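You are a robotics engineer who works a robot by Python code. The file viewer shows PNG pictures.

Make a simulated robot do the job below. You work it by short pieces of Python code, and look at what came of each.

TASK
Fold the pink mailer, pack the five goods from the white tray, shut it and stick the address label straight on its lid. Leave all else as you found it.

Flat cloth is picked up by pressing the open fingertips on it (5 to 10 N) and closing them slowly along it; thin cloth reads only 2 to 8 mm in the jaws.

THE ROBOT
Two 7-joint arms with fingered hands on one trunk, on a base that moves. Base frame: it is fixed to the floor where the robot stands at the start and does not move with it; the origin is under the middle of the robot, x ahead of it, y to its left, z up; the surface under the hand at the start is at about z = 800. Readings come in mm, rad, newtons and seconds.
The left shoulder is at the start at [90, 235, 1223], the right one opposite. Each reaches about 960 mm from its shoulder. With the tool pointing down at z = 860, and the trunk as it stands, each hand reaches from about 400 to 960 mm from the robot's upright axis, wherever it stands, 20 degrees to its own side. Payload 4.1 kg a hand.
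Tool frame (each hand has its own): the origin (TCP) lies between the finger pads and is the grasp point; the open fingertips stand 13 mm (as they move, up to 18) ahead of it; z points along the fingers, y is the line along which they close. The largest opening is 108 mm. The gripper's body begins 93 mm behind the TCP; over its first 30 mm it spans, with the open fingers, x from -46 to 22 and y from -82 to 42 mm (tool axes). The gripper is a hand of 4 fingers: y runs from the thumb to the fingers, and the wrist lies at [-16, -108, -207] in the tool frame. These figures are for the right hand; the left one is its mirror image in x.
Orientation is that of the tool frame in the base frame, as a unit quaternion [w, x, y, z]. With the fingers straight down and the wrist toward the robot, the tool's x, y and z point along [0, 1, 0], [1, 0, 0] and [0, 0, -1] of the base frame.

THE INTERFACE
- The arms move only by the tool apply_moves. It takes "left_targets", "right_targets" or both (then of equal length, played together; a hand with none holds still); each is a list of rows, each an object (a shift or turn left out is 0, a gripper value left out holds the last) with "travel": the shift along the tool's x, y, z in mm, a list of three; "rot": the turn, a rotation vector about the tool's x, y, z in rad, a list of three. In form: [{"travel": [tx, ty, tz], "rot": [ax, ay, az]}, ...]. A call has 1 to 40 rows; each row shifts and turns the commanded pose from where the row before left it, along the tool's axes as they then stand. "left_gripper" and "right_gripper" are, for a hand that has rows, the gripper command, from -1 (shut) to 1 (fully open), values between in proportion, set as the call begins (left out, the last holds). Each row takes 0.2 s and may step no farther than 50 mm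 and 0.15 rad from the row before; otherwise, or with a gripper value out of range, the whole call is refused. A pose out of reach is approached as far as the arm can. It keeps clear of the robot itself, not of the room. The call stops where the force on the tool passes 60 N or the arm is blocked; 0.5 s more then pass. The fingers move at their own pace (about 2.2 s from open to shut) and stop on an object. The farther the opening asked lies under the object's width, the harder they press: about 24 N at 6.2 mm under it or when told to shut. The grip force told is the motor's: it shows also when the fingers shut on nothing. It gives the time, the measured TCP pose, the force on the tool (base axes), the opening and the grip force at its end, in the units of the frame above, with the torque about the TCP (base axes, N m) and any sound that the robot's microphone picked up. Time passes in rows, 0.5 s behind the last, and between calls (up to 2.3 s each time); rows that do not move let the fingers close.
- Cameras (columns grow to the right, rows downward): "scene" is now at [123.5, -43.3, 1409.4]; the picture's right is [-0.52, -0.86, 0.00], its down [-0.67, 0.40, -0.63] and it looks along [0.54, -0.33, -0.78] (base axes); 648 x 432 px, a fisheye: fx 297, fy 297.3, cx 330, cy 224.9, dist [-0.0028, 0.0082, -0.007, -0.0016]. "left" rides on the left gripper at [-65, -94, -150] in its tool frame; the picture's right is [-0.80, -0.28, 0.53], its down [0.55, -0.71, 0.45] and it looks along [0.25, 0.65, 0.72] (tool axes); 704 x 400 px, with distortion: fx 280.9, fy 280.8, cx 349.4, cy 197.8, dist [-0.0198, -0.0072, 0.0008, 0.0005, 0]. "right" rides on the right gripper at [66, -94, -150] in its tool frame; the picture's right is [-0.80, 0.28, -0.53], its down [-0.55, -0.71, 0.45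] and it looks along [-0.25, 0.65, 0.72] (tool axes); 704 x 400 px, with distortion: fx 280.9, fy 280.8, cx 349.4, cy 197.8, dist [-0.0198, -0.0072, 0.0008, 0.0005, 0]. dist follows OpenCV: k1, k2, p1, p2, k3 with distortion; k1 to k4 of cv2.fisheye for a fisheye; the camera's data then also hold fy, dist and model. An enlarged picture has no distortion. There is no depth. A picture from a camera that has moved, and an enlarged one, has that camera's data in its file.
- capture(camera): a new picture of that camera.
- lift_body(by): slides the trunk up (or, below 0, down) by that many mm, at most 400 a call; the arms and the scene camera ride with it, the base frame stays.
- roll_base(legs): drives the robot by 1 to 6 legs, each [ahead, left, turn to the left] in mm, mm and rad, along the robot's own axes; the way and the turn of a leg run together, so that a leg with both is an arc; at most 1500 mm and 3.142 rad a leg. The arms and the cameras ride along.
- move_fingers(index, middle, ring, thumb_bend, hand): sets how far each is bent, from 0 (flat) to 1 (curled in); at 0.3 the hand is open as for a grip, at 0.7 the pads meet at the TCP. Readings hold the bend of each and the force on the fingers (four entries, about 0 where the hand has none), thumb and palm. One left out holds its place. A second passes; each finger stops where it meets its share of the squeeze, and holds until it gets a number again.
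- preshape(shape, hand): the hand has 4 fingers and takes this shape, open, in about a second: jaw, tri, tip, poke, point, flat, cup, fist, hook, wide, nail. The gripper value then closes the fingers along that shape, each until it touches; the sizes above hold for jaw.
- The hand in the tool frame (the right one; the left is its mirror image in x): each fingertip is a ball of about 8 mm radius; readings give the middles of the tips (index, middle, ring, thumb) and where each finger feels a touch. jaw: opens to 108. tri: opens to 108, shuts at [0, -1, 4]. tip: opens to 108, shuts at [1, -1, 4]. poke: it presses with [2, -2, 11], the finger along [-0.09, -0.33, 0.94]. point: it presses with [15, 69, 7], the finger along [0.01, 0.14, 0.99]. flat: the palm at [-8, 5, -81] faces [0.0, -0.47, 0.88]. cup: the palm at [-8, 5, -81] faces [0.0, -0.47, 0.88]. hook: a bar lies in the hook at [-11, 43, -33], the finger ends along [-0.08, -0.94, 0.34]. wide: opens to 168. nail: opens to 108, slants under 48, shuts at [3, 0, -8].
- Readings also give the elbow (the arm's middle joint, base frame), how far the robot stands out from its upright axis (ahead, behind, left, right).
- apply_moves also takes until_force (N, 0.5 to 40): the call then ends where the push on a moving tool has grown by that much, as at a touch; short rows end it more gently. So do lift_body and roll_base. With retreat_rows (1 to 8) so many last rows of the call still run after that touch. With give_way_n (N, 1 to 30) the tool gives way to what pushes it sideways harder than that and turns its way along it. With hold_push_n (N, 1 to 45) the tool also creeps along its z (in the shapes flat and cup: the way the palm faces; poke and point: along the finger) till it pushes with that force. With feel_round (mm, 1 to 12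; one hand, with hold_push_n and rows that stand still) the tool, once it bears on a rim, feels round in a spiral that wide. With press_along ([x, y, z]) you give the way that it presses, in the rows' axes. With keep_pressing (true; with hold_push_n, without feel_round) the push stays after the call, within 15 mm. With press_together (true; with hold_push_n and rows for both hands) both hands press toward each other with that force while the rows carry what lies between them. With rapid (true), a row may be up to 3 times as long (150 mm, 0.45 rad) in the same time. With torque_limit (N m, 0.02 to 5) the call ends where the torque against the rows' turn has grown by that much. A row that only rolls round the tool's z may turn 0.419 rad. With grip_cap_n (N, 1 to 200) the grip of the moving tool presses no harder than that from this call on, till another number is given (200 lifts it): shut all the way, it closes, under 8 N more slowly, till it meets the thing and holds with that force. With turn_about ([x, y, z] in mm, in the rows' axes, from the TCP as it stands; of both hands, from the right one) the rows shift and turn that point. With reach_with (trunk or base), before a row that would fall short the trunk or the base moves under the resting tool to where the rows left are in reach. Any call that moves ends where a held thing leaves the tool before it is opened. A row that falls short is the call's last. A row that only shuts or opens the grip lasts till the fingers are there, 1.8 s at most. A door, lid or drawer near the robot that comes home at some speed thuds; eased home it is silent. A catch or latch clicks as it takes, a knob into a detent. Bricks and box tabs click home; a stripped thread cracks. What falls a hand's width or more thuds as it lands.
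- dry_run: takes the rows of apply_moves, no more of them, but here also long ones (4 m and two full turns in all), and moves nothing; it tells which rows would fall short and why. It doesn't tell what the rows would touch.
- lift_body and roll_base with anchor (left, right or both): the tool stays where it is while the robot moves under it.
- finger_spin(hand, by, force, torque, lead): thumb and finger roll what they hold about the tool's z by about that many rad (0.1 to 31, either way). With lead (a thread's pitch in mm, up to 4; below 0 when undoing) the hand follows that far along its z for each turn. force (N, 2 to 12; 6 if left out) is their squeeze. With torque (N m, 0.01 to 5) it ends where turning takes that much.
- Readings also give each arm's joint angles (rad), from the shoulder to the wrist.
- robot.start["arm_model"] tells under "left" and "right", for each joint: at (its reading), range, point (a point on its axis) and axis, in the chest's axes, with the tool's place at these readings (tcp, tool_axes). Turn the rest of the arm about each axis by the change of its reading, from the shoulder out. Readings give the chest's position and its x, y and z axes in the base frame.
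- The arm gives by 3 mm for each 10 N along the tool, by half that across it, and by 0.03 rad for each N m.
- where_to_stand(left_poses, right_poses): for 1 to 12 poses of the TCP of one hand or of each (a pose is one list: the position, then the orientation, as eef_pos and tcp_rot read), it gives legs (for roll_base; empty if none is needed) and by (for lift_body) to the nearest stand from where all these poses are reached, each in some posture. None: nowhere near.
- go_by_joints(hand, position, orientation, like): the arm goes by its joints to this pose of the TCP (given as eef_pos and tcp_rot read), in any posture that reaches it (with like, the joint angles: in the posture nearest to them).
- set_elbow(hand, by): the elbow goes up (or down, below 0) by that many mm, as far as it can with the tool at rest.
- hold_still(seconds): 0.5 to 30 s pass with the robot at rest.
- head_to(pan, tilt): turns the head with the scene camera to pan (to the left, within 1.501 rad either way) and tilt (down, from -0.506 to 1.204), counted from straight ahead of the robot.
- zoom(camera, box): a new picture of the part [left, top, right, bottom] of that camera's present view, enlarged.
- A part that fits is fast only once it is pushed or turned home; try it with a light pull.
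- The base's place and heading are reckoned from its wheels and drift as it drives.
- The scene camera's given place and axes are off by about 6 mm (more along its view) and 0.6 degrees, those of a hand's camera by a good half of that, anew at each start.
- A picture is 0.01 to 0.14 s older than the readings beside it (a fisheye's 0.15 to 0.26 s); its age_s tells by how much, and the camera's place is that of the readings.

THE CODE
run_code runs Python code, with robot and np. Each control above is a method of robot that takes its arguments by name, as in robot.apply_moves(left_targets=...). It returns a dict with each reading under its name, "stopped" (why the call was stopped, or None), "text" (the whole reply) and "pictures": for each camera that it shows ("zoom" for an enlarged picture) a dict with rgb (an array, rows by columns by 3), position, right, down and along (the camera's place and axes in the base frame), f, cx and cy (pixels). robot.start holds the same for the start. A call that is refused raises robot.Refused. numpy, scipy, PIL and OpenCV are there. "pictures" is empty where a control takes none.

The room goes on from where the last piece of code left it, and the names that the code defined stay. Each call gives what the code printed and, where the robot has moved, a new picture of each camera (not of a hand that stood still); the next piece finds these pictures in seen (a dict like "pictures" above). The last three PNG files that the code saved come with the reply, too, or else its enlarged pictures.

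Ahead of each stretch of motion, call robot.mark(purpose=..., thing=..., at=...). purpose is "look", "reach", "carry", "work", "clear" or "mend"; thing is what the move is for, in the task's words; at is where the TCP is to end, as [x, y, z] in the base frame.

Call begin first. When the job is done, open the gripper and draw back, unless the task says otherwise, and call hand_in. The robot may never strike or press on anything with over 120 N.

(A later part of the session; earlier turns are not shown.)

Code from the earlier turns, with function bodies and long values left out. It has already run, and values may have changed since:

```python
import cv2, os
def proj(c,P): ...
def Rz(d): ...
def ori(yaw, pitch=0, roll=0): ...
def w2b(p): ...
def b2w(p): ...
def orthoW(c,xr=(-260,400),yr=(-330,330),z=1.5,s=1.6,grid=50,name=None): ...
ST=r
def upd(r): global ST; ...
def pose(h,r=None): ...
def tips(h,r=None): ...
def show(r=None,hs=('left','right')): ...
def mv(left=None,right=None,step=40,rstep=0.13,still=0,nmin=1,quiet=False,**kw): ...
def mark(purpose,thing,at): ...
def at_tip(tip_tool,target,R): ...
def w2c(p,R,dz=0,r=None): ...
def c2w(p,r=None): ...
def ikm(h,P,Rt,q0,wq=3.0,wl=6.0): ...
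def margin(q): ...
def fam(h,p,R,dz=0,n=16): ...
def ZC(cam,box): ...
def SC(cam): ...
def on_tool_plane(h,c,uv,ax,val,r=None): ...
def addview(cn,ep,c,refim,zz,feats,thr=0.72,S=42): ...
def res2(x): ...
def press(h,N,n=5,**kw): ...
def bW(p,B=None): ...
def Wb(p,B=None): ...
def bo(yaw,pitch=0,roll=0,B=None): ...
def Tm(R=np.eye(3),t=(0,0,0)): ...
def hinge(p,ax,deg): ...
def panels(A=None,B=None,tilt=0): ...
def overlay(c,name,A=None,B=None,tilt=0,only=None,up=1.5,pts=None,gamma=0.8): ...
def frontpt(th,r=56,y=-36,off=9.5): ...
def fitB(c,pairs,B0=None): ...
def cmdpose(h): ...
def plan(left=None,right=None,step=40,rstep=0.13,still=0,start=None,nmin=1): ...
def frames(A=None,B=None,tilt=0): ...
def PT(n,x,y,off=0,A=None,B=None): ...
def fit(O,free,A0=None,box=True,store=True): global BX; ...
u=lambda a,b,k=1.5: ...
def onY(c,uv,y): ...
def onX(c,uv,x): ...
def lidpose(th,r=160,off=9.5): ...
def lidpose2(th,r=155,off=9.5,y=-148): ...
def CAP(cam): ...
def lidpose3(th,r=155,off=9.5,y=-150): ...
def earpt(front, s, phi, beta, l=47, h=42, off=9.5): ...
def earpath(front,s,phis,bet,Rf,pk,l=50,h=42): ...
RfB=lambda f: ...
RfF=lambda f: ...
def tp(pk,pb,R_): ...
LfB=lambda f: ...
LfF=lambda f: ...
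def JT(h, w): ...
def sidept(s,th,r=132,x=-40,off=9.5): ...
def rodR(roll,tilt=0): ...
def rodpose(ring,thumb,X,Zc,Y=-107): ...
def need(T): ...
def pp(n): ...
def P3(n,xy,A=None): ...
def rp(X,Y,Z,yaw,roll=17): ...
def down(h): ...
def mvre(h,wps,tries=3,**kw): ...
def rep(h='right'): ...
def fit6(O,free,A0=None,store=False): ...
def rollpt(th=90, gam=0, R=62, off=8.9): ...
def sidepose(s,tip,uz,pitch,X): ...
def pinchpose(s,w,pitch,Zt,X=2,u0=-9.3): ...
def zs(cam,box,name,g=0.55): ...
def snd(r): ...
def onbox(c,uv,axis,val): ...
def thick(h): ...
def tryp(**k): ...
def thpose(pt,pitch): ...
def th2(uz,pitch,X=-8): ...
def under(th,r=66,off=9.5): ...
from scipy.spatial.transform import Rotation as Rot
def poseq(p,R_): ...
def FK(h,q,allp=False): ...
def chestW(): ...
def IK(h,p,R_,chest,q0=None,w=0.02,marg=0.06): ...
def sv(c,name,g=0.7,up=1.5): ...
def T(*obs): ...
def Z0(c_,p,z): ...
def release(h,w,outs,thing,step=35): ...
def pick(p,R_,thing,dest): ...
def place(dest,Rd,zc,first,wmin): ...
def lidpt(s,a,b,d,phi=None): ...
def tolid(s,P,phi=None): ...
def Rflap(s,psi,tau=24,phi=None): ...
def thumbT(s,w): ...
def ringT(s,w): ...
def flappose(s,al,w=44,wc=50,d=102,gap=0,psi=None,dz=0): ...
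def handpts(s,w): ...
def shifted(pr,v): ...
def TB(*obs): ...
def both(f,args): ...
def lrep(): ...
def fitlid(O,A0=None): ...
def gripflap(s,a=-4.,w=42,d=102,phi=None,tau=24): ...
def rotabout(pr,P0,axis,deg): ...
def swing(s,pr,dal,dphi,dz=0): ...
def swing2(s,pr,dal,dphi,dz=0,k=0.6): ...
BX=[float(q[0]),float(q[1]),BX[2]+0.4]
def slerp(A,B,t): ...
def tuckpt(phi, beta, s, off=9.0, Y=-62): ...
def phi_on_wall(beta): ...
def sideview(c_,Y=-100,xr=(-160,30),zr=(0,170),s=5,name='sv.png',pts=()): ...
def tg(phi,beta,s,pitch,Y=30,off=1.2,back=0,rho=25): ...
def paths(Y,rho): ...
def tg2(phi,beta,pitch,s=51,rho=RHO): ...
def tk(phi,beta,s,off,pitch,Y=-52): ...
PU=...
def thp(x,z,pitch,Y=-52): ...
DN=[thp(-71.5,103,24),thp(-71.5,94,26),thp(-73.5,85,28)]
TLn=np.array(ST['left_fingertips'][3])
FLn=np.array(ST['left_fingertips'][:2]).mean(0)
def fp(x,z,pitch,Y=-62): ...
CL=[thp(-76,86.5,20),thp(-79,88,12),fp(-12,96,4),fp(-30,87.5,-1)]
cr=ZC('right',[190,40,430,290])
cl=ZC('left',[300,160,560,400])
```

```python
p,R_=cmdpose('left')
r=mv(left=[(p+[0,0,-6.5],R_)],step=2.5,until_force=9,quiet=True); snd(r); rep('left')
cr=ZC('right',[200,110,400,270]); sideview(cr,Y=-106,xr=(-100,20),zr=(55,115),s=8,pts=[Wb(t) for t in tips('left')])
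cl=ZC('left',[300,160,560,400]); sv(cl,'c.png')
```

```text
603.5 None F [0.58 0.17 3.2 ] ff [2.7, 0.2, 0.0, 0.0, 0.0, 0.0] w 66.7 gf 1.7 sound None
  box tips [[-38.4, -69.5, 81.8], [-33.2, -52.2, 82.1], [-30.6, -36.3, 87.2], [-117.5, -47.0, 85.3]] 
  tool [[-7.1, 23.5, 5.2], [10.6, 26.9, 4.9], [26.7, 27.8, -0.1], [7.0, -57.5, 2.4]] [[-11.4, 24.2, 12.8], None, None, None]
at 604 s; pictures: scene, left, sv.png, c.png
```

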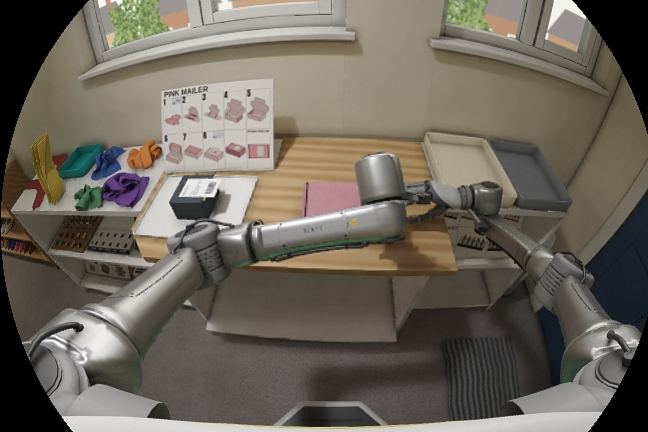

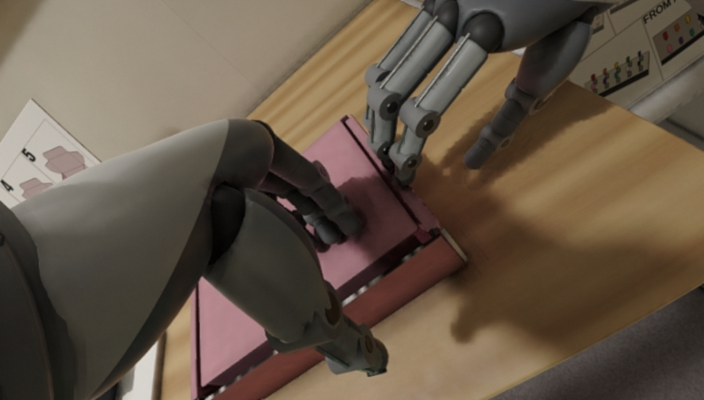

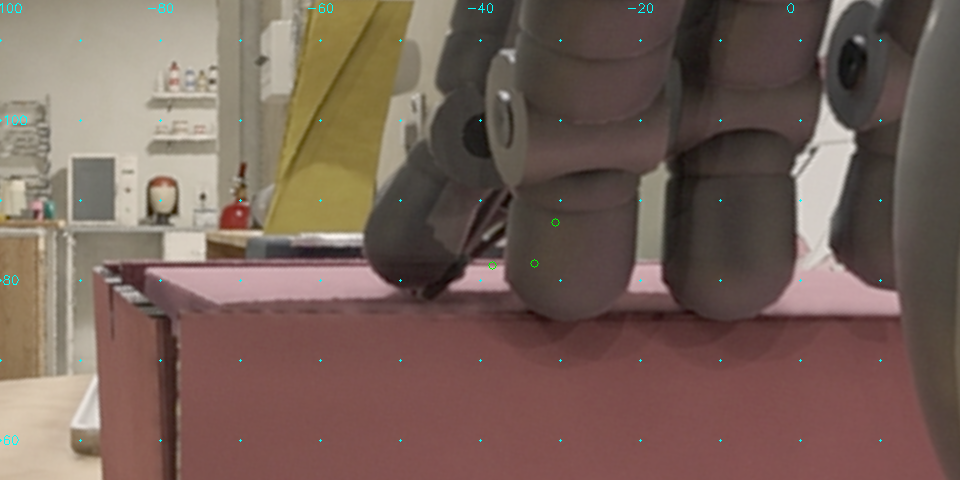

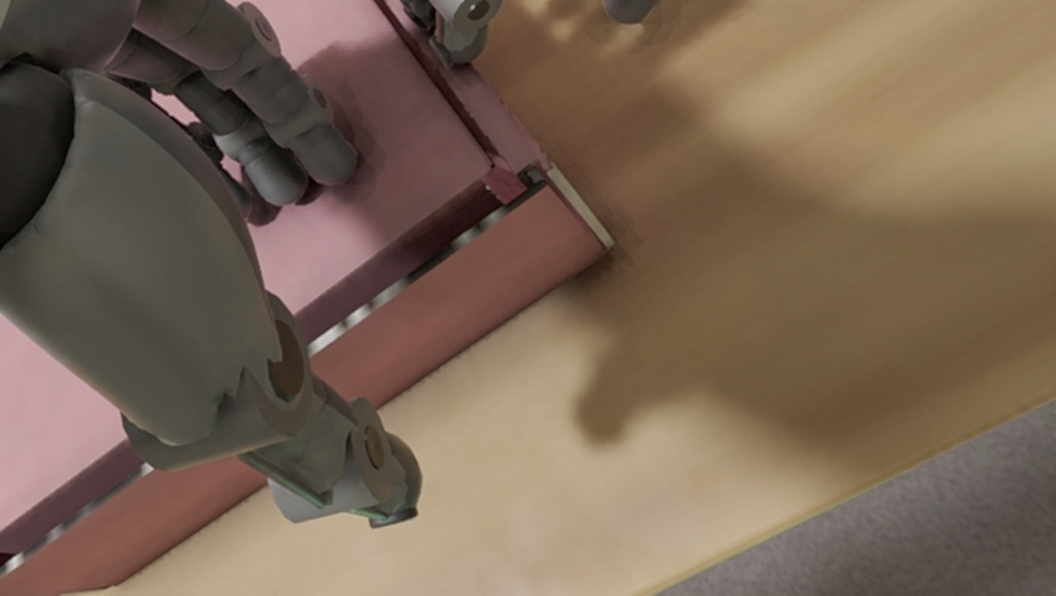

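```python
def Rlab(yaw,tilt=0):
    # thumb up, fingers below; z along the heading, tilted down
    z=np.array([np.cos(np.radians(tilt)),0,-np.sin(np.radians(tilt))]); y=np.array([-np.sin(np.radians(tilt)),0,-np.cos(np.radians(tilt))])
    return Rz(yaw)@np.stack([np.cross(y,z),y,z],1)
print(Rlab(87.5).round(2), ST['right_joint angles'],ST["right joints allow a turn about the tool's z of"] if "right joints allow a turn about the tool's z of" in ST else '')
pick_=(np.array([0,386,79.]),Rlab(87.5)); pull_=(np.array([-5,270,125.]),Rlab(87.5,5)); put_=(bW((-46,0,108)),Rlab(BX[2],15)); back_=(bW((-100,0,100)),Rlab(BX[2],15))
prs_=(bW((50,0,90)),bo(-70,30))
for stand in ([-597,59],[-640,150],[-660,200],[-722,257]):
    print(stand); c_=np.array(stand+[408.])
    for q7 in (-1.9,1.9):
        q=np.array([0.9,0.5,-1.0,1.2,0.0,0.5,q7])
        for n,w in (('pick',pick_),('pull',pull_),('put',put_),('back',back_)):
            q,e,a,pts=IK('right',w[0],w[1],c_,q,w=0.03); print('  ',q7,n,round(e),round(a,1),q.round(2),pts[3].round())
    q,e,a,pts=IK('left',prs_[0],prs_[1],c_); print('   left',round(e),round(a,1),q.round(2))
```

```text
[[ 1.    0.    0.04]
 [-0.04  0.    1.  ]
 [ 0.   -1.    0.  ]] [0.691, 0.728, -0.888, 0.874, -0.428, 1.36, 1.152] 
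[-597, 59]
   -1.9 pick 0 0.0 [ 1.39  0.12 -1.89  1.07 -0.09  0.24 -1.57] [-146. -103.  326.]
   -1.9 pull 0 0.0 [ 1.54  0.44 -1.98  1.47 -0.15  0.18 -1.48] [-127. -205.  413.]
   -1.9 put 0 0.0 [ 1.67  0.47 -2.17  2.43  0.5  -1.46 -0.53] [-128. -202.  463.]
   -1.9 back 11 0.8 [ 1.05  0.48 -1.78  2.45  0.27 -1.95 -1.  ] [-183. -270.  246.]
   1.9 pick 0 0.0 [ 0.96  0.03 -1.06  1.3   1.16 -0.78  2.77] [-207. -112.  196.]
   1.9 pull 0 0.0 [ 0.93  0.33 -1.01  1.7   1.17 -0.97  2.91] [-195. -224.  208.]
   1.9 put 28 19.6 [-0.22 -0.34 -0.59  2.34 -0.44 -1.53  2.94] [-574.  -34.   56.]
   1.9 back 26 17.8 [-0.47 -0.34 -0.74  2.41 -0.52 -1.41  2.94] [-652.  -24.   77.]
   left 0 0.0 [ 0.98  0.81 -1.45  1.87  0.31 -0.14  0.84]
[-640, 150]
   -1.9 pick 0 0.0 [ 1.32  0.31 -1.82  1.1  -0.23  0.36 -1.58] [-184.  -86.  320.]
   -1.9 pull 0 0.0 [ 1.44  0.61 -1.9   1.42 -0.29  0.37 -1.5 ] [-184. -185.  400.]
   -1.9 put 0 0.0 [ 1.53  0.81 -2.17  2.43  0.31 -1.36 -0.8 ] [-207. -247.  447.]
   -1.9 back 24 0.9 [ 1.73  0.55 -2.51  2.45  0.22 -1.33 -0.37] [-178. -144.  491.]
   1.9 pick 0 0.0 [ 0.96  0.22 -1.03  1.38  1.35 -0.79  2.62] [-235.  -92.  208.]
   1.9 pull 0 0.0 [ 0.95  0.51 -0.98  1.69  1.39 -0.94  2.72] [-238. -199.  236.]
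   1.9 put 16 11.1 [ 0.   -0.34 -0.29  2.31 -0.36 -1.68  2.94] [-541.   49.   51.]
   1.9 back 15 10.3 [-0.19 -0.34 -0.42  2.42 -0.41 -1.63  2.94] [-606.   52.   53.]
   left 0 0.0 [ 1.09  0.57 -1.47  1.64  0.4  -0.16  0.83]
[-660, 200]
   -1.9 pick 0 0.0 [ 1.28  0.39 -1.77  1.1  -0.28  0.44 -1.59] [-207.  -72.  317.]
   -1.9 pull 0 0.0 [ 1.39  0.69 -1.84  1.37 -0.35  0.48 -1.52] [-215. -168.  391.]
   -1.9 put 0 0.0 [ 1.47  0.98 -2.15  2.41  0.24 -1.25 -0.93] [-262. -257.  446.]
   -1.9 back 16 1.0 [ 1.64  0.81 -2.51  2.45  0.07 -1.27 -0.57] [-229. -194.  482.]
   1.9 pick 0 0.0 [ 0.94  0.31 -0.98  1.39  1.44 -0.83  2.52] [-256.  -75.  210.]
   1.9 pull 0 0.0 [ 0.93  0.58 -0.93  1.66  1.5  -0.97  2.59] [-265. -177.  243.]
   1.9 put 9 5.9 [ 0.1  -0.34 -0.13  2.28 -0.33 -1.72  2.94] [-529.   95.   54.]
   1.9 back 8 5.5 [-0.07 -0.34 -0.25  2.4  -0.36 -1.7   2.94] [-587.   97.   49.]
   left 0 0.0 [ 1.15  0.44 -1.49  1.48  0.44 -0.14  0.83]
[-722, 257]
   -1.9 pick 0 0.0 [ 1.23  0.38 -1.67  0.82 -0.33  0.71 -1.65] [-275.  -16.  298.]
   -1.9 pull 0 0.0 [ 1.3   0.68 -1.71  1.09 -0.41  0.74 -1.57] [-283. -116.  362.]
   -1.9 put 0 0.1 [ 0.71  1.02 -0.81  2.06 -2.49  1.33  1.07] [-429. -269.  280.]
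   -1.9 back 0 0.0 [ 0.63  1.07 -0.81  2.22 -2.55  1.38  1.16] [-452. -283.  275.]
   1.9 pick 0 0.0 [ 0.94  0.26 -0.75  1.15  1.5  -1.03  2.24] [-315.   -4.  212.]
   1.9 pull 0 0.0 [ 0.91  0.51 -0.7   1.4   1.55 -1.18  2.33] [-326. -100.  231.]
   1.9 put 0 0.0 [ 0.3  -0.33  0.11  2.11 -0.3  -1.68  2.94] [-527.  148.   69.]
   1.9 back 0 0.0 [ 0.15 -0.34  0.02  2.26 -0.3  -1.7   2.94] [-576.  149.   56.]
   left 0 0.0 [ 1.02  0.1  -0.9   1.16  1.18 -0.54 -0.34]
at 604 s; pictures: none, as the robot has not moved
```

```python
p,R_=cmdpose('left')
L=[(p+[0,0,25],R_),(p+[-15,40,75],R_),(np.array([-215,150,190.]),bo(-45,18)),(np.array([-235,235,190.]),bo(-65,25))]
mark('clear',"lid of the pink mailer",L[-1][0])
if tryp(left=L):
    r=mv(left=L,step=35,quiet=True); snd(r); print(r['stopped'])
cr=ZC('right',[200,110,400,270]); sideview(cr,Y=-106,xr=(-100,20),zr=(55,115),s=8)
cs=ZC('scene',[290,165,420,260]); sv(cs,'a.png')
cc=ZC('scene',[240,132,280,172]); sv(cc,'c.png',1.0)
```

```text
every row is in reach
None
at 606 s; pictures: scene, left, sv.png, a.png, c.png
```

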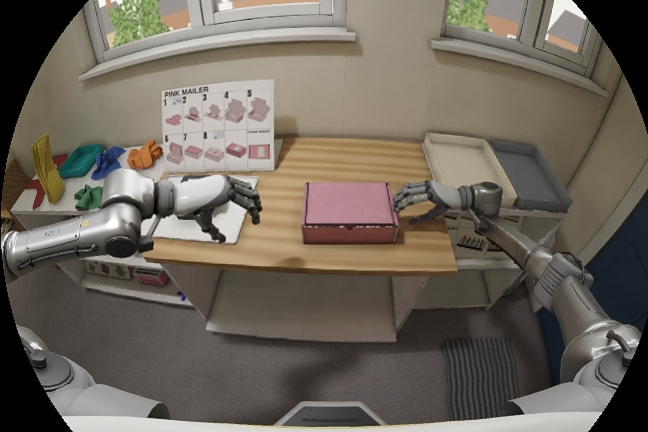

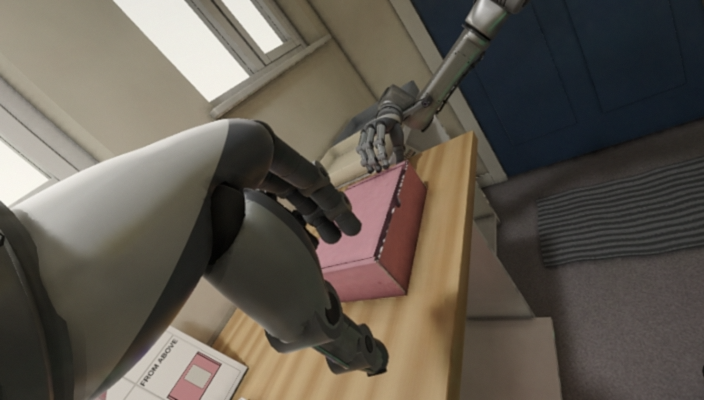

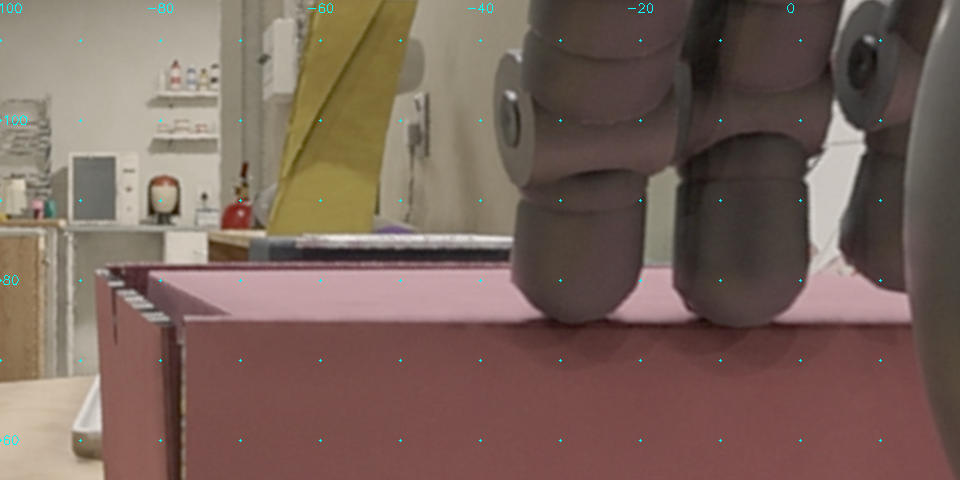

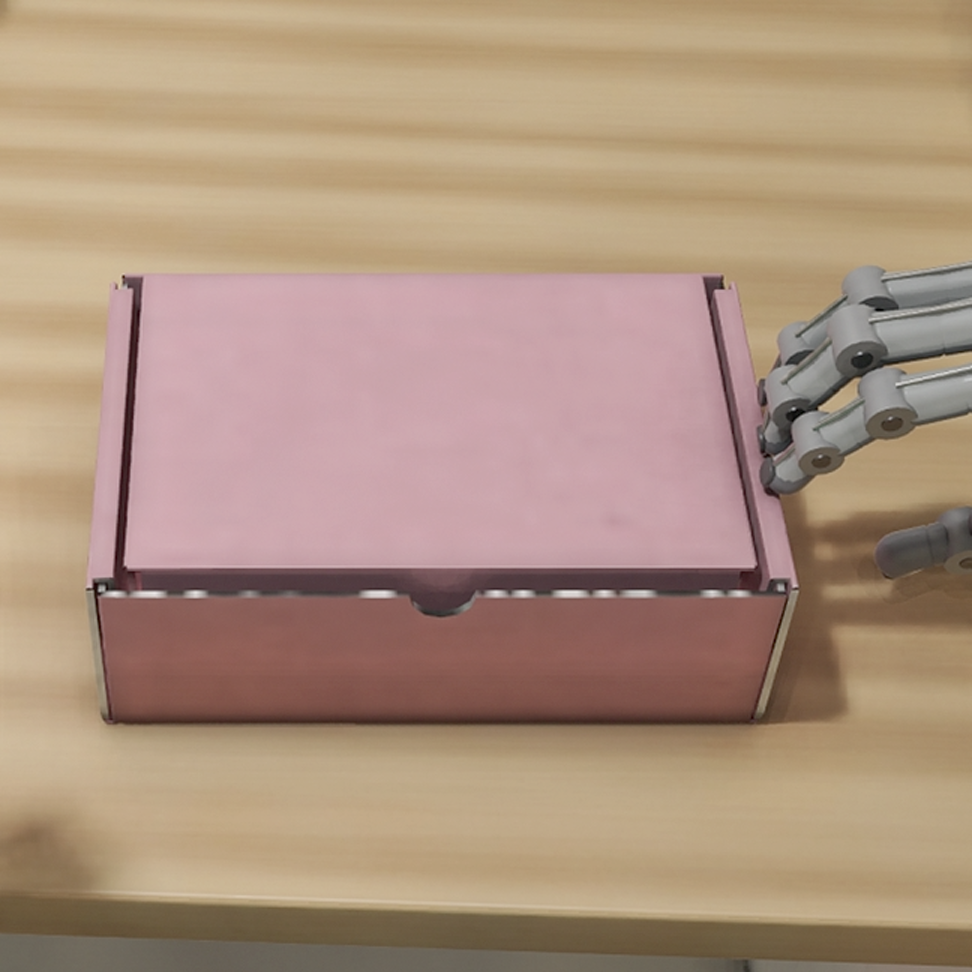

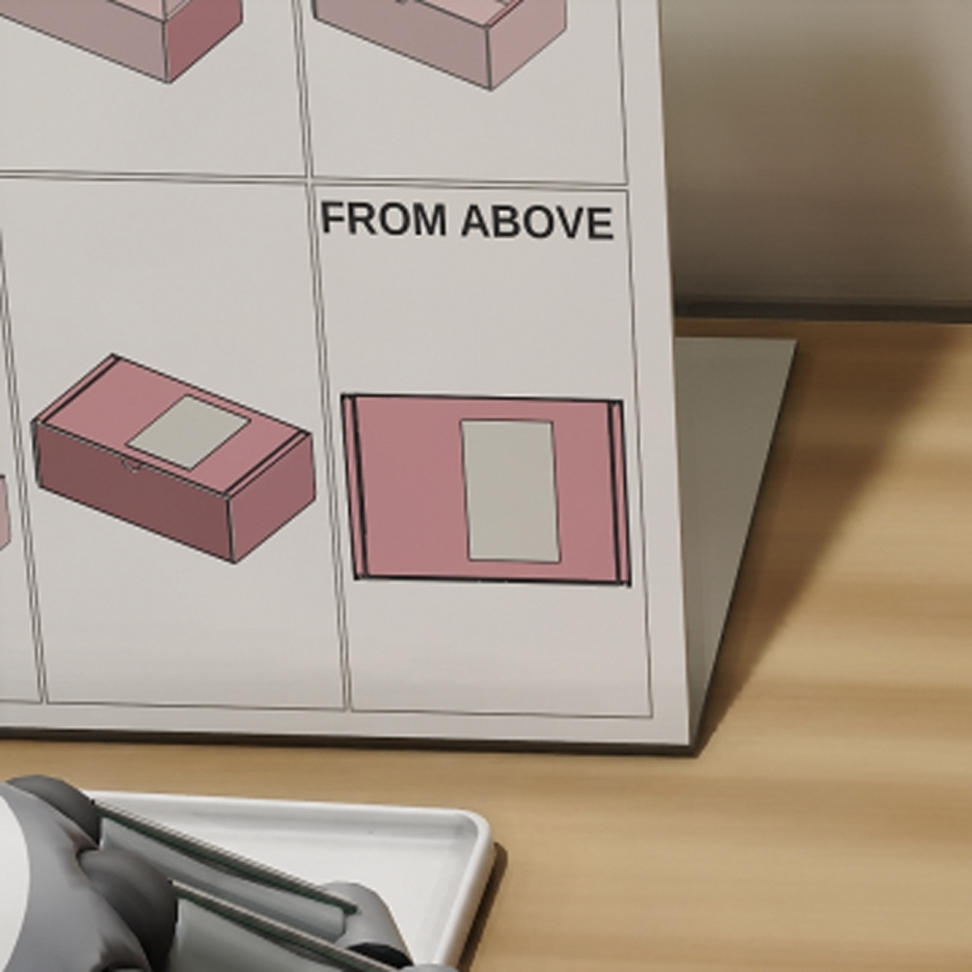

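```python
Hh=cv2.getPerspectiveTransform(np.float32([(342,394),(623,401),(631,585),(355,578)]),np.float32([(77,117.5),(77,-117.5),(-77,-117.5),(-77,117.5)]))
lp=cv2.perspectiveTransform(np.float32([[(460,420),(552,422),(560,562),(469,560)]]),Hh)[0]; print(lp.round(1),lp.mean(0))
print('lid corners',[onbox(cs,u(*p),2,76).round(1).tolist() for p in [(143,276),(703,276),(755,567),(126,568)]])
Rpk=Rlab(87.5); p,R_=cmdpose('right'); stand=np.array([-710,230,406.]); sh=stand-chestW()[0]; sh[2]=0; print(sh)
def rollz(Rm,deg): return Rm@Rot.from_rotvec([0,0,np.radians(deg)]).as_matrix()
for sg in (1,-1):
    Rm=rollz(bo(89,68),sg*90); q,e,a,pts=IK('right',np.array([-60,-130,200.]),Rm,chestW()[0]); print(sg,e,a,q.round(2),Rm.round(2).tolist())
```

```text
[[ 58.   19.9]
 [ 58.2 -57.2]
 [-58.9 -58. ]
 [-59.2  19.3]] [ -0.49 -18.98]
lid corners [[74.5, 102.7, 76.0], [72.0, -107.2, 76.0], [-72.9, -104.4, 76.0], [-70.8, 103.4, 76.0]]
[ 14.83 170.69   0.  ]
1 0.027840373207064936 0.018980092696396236 [ 0.81  1.22 -1.21  1.76  0.21  0.16  2.39] [[0.0, 1.0, 0.0], [0.37, -0.0, 0.93], [0.93, 0.0, -0.37]]
-1 3.5153046150419005 1.6326612368278377 [ 1.43  0.73 -2.23  0.66  0.2   1.95 -0.55] [[-0.0, -1.0, 0.0], [-0.37, 0.0, 0.93], [-0.93, 0.0, -0.37]]
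at 606 s; pictures: none, as the robot has not moved
```

```python
p,R_=cmdpose('right')
def flip(t):  # 0: as now, 1: thumb up
    return rollz(ori(90-2.5*t,45+45*t),-180*t)
print(np.abs(flip(1)-Rpk).max())
Rw=[(p+[0,-6,22],R_),(p+[-25,0,85],flip(0.08)),(np.array([-150,-105,195.]),flip(0.28)),(np.array([-175,-60,215.]),flip(0.5)),(np.array([-125,20,200.]),flip(0.75)),(np.array([-30,125,140.]),Rpk)]
mark('reach','address label',np.array([0,386,79.]))
if tryp(right=Rw):
    r=mv(right=Rw,step=40,rstep=0.14,right_gripper=26/54-1,quiet=True); snd(r); print(r['stopped'],r['right_joint angles'],[l for l in r['text'].split('\n') if 'leant' in l])
    print(pose('right')[0],b2w(np.array(r['right_elbow'])))
    if not r['stopped']:
        r=upd(robot.roll_base(legs=[[15,171,0]])); print(r['stopped'],chestW()[0],pose('right')[0],pose('left')[0])
```

```text
2.220446049250313e-16
every row is in reach
None [0.908, 0.445, -0.735, 1.086, -1.457, 1.115, -1.131] []
[-32.88 126.64 129.3 ] [-321.38 -278.16  214.2 ]
None [-708.4   229.84  403.2 ] [-15.16 296.3  132.5 ] [-218.15  407.77  190.7 ]
at 613 s; pictures: scene, right, left
```

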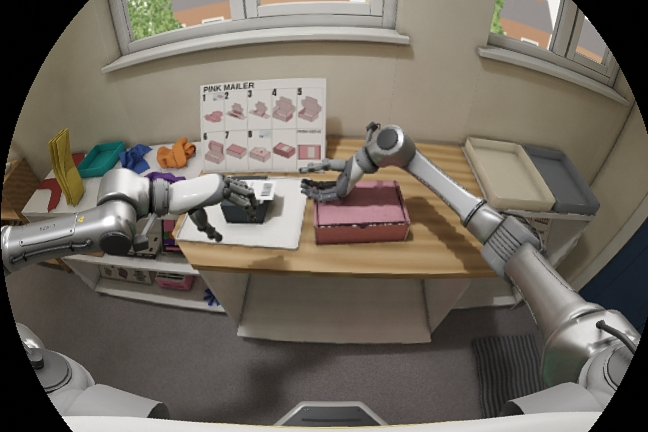

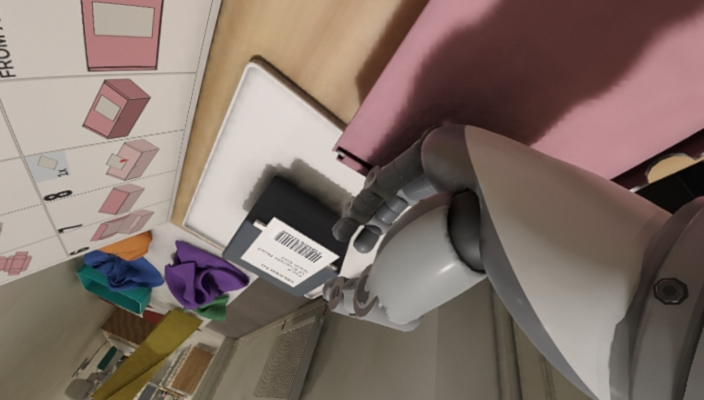

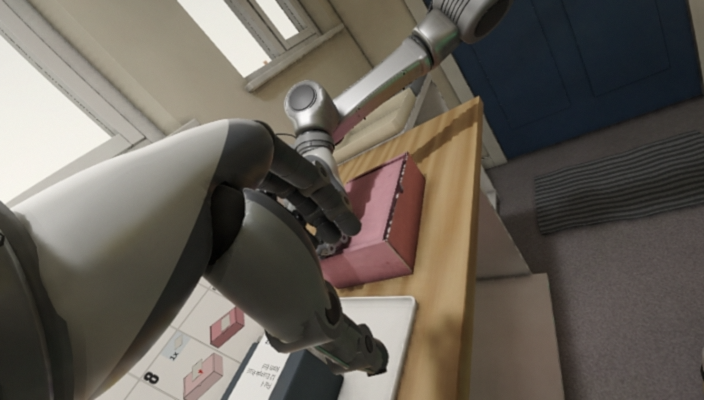

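```python
cr=ZC('right',[215,195,365,305]); sv(cr,'b.png'); cs=ZC('scene',[225,165,300,230]); sv(cs,'a.png'); cl=ZC('left',[210,310,360,400]); sv(cl,'c.png')
print(ST['right_joint angles'],b2w(np.array(ST['right_elbow'])),ST['right_fingertips'])
```

```text
[0.913, 0.449, -0.737, 1.087, -1.461, 1.114, -1.122] [-308.43 -105.29  218.5 ] [[7.9, 20.1, 5.2], [-10.3, 21.2, 4.0], [-27.4, 21.5, -0.4], [-0.7, -20.8, 2.6]]
at 613 s; pictures: b.png, a.png, c.png
```

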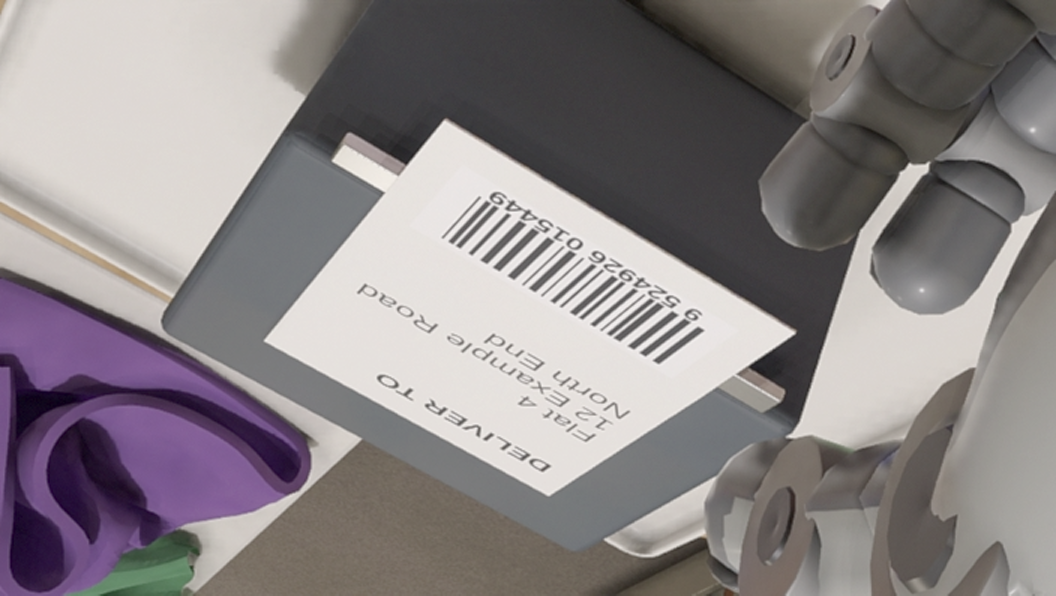

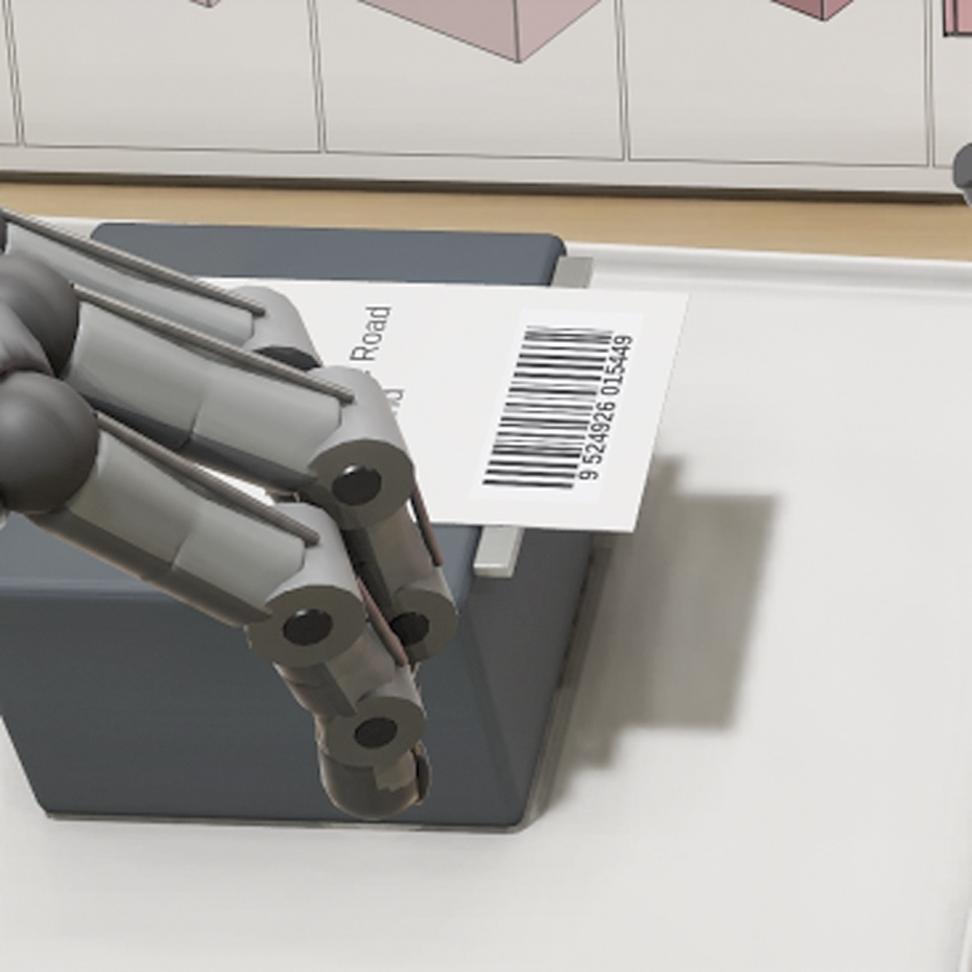

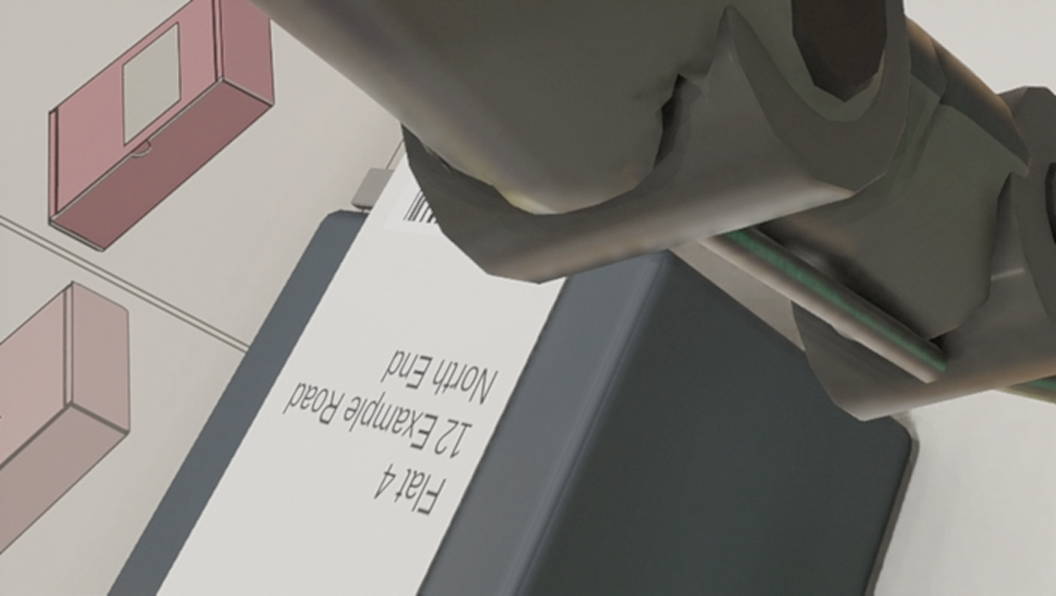

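```python
for n,a,b in [('FR',(634,531),(796,332)),('BR',(690,293),(445,121))]:
    print(n,T((cs,u(*a)),(cr,u(*b))))
```

```text
FR (array([ 11.5, 431.7,  67.9]), [10.9, 10.9])
BR (array([ 67.7, 433.2,  65.9]), [11.4, 11.4])
at 613 s; pictures: none, as the robot has not moved
```

```python
for n,a,b in [('FR',(634,531),(796,332)),('BR',(690,293),(445,121))]:
    print(n,T((cs,a),(cr,b)))
for n,b in [('FR',(796,332)),('BR',(445,121)),('FL',(549,495)),('BL',(264,341)),('bar',(784,393))]:
    print(n,Z0(cr,b,79))
for n,b in [('FR',(634,531)),('BR',(690,293))]:
    print(n,Z0(cs,b,79))
sv(cr,'a.png'); sv(cs,'b.png')
c0=ZC('scene',[0,0,648,432]); sv(c0,'c.png')
print(pose('right'),pose('left'))
```

```text
FR (array([-42.4, 382.2,  78.9]), [0.3, 0.3])
BR (array([ 34.3, 379.5,  78.7]), [0.4, 0.4])
FR [-42.3 382.5  79. ]
BR [ 34.5 379.7  79. ]
FL [-38.6 500.7  79. ]
BL [ 38.9 497.9  79. ]
bar [-52.1 404.2  79. ]
FR [-42.8 381.9  79. ]
BR [ 33.5 379.1  79. ]
(array([-15.16, 296.3 , 132.5 ]), array([[ 1.  , -0.01,  0.04],
       [-0.04, -0.04,  1.  ],
       [-0.  , -1.  , -0.04]])) (array([-218.15,  407.77,  190.7 ]), array([[ 0.9 ,  0.4 ,  0.18],
       [ 0.44, -0.82, -0.38],
       [-0.  ,  0.42, -0.91]]))
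at 613 s; pictures: a.png, b.png, c.png
```

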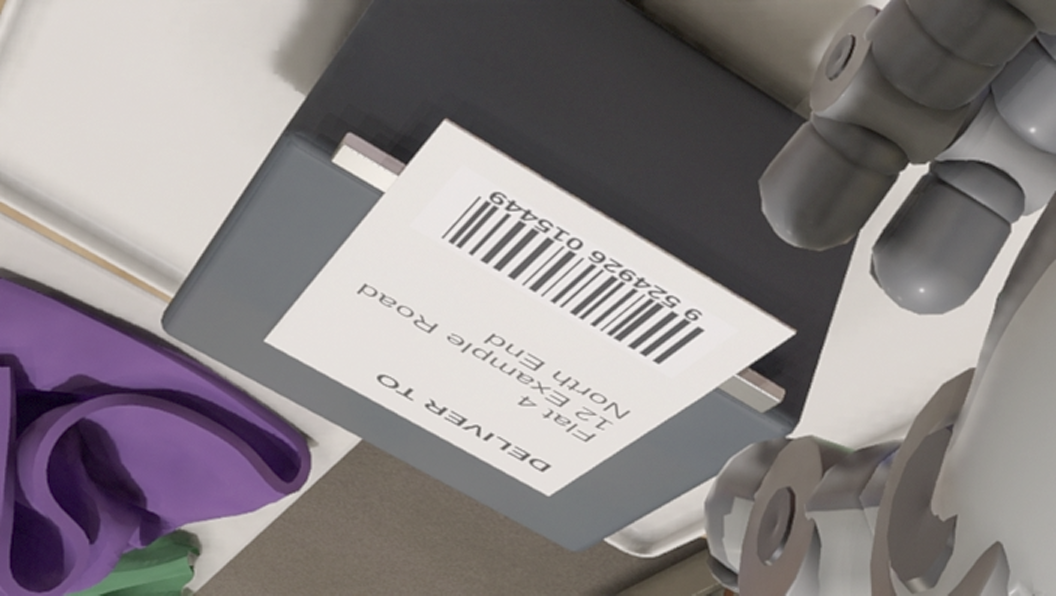

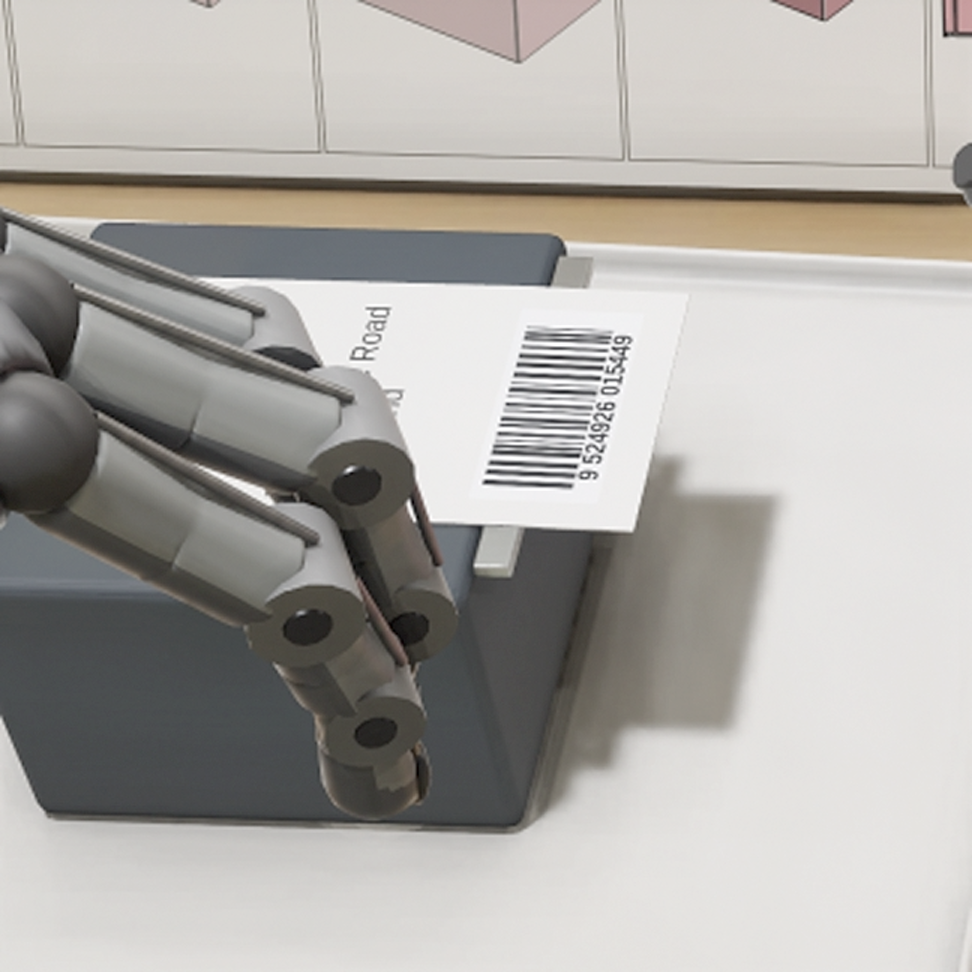

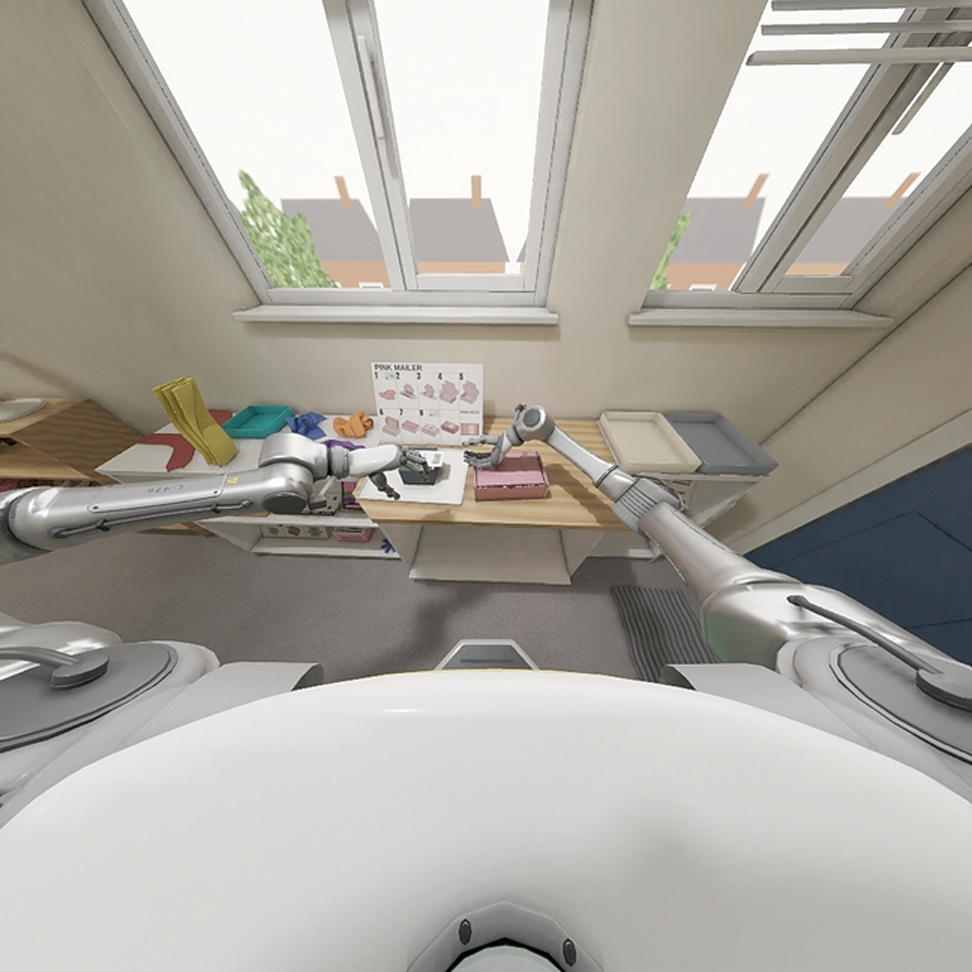

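```python
cc=ZC('scene',[268,266,328,302]); sv(cc,'a.png')
cb=ZC('scene',[300,285,380,345]); sv(cb,'b.png')
orthoW(cb,xr=(-200,80),yr=(-150,200),z=75.5,s=3,name='c.png');
```

```text
at 613 s; pictures: a.png, b.png, c.png
```

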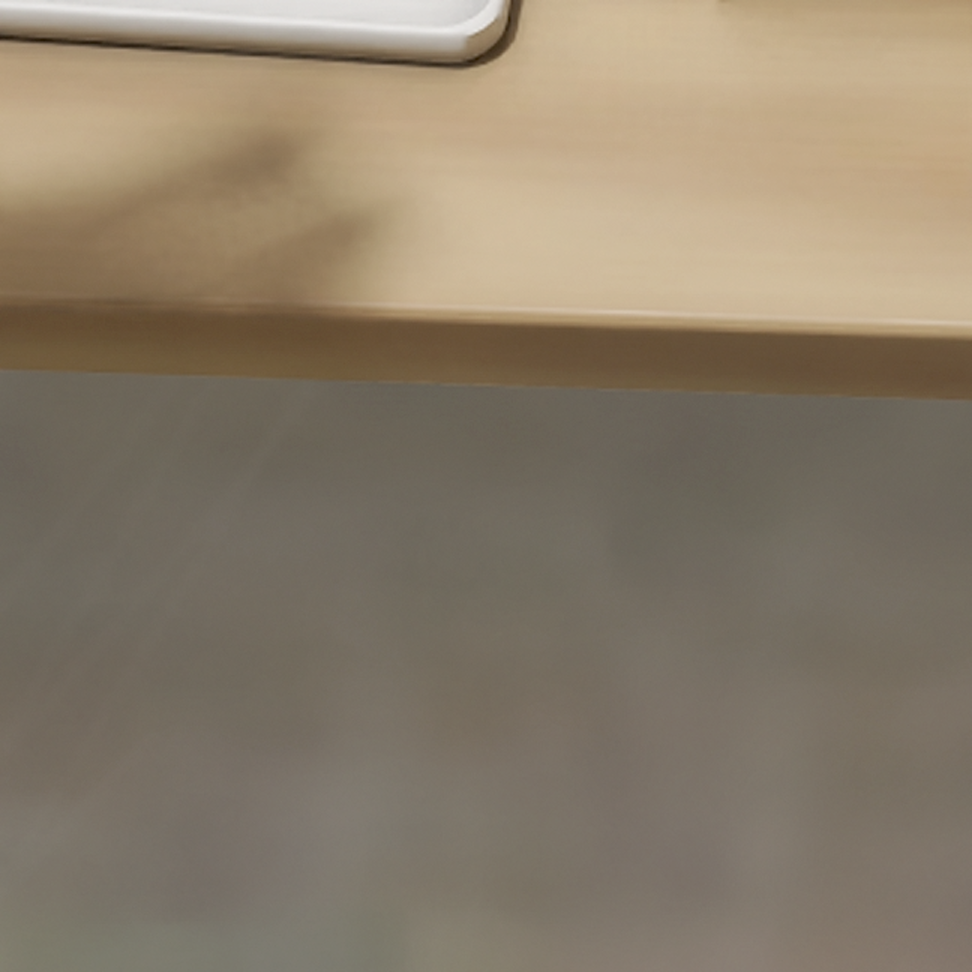

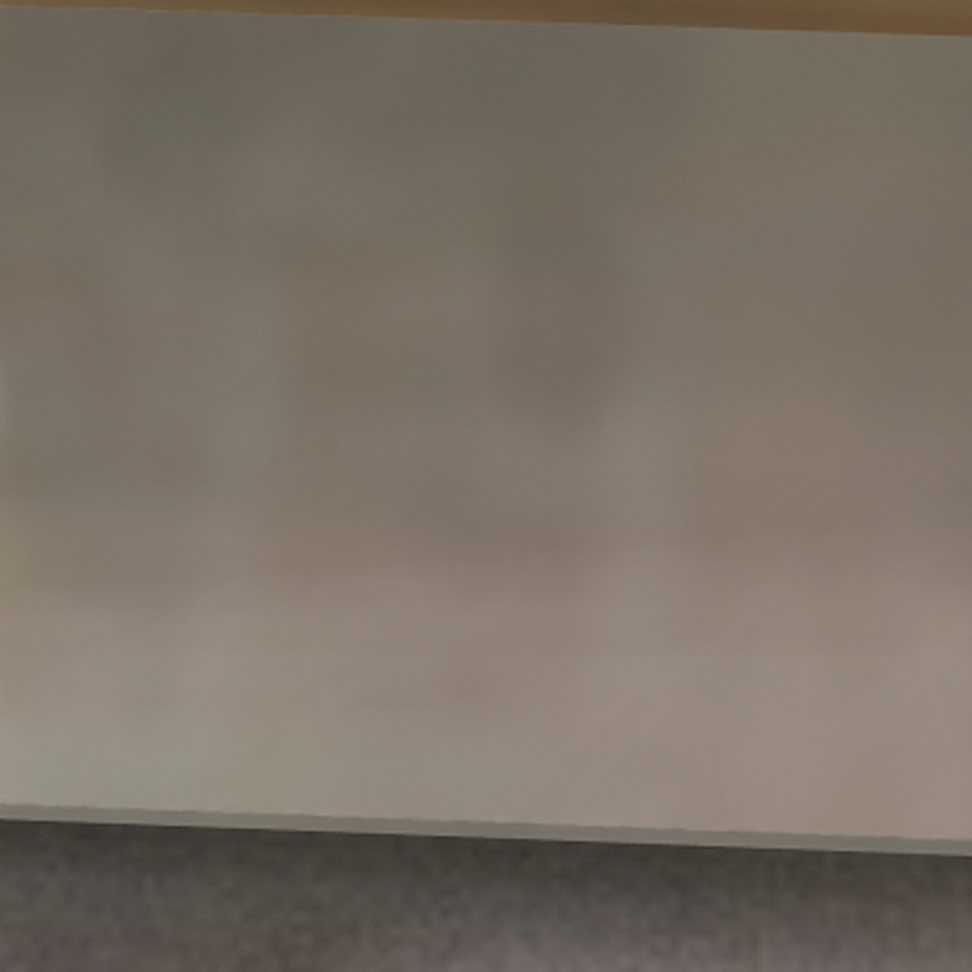

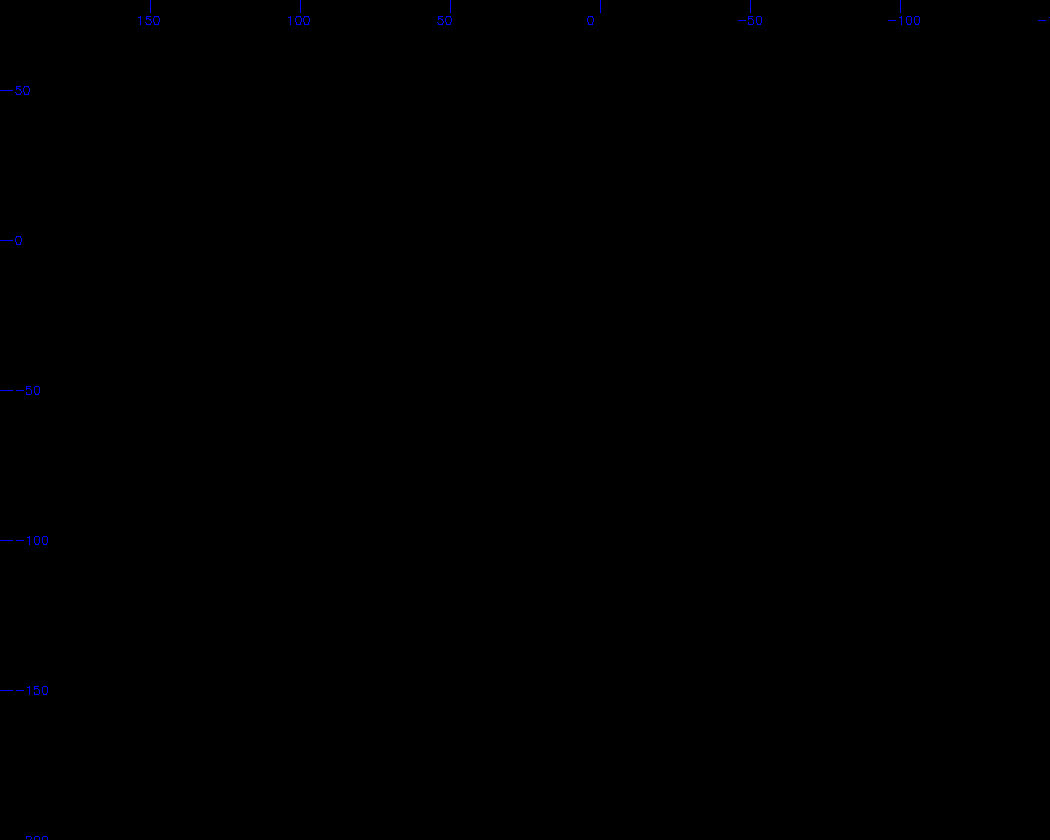

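```python
s0=SC('scene')
def ZW(cam,pW,half,c0=None):
    c0=c0 or SC(cam); uv=proj(c0,w2b(np.array([pW],float)))[0]
    return ZC(cam,[int(uv[0]-half),int(uv[1]-half),int(uv[0]+half),int(uv[1]+half)])
cb=ZW('scene',(-63,17,60),55,s0); sv(cb,'b.png')
orthoW(cb,xr=(-200,80),yr=(-150,200),z=75.5,s=3,name='c.png');
cc=ZW('scene',(185,320,60),30,s0); sv(cc,'a.png')
```

```text
at 613 s; pictures: b.png, c.png, a.png
```

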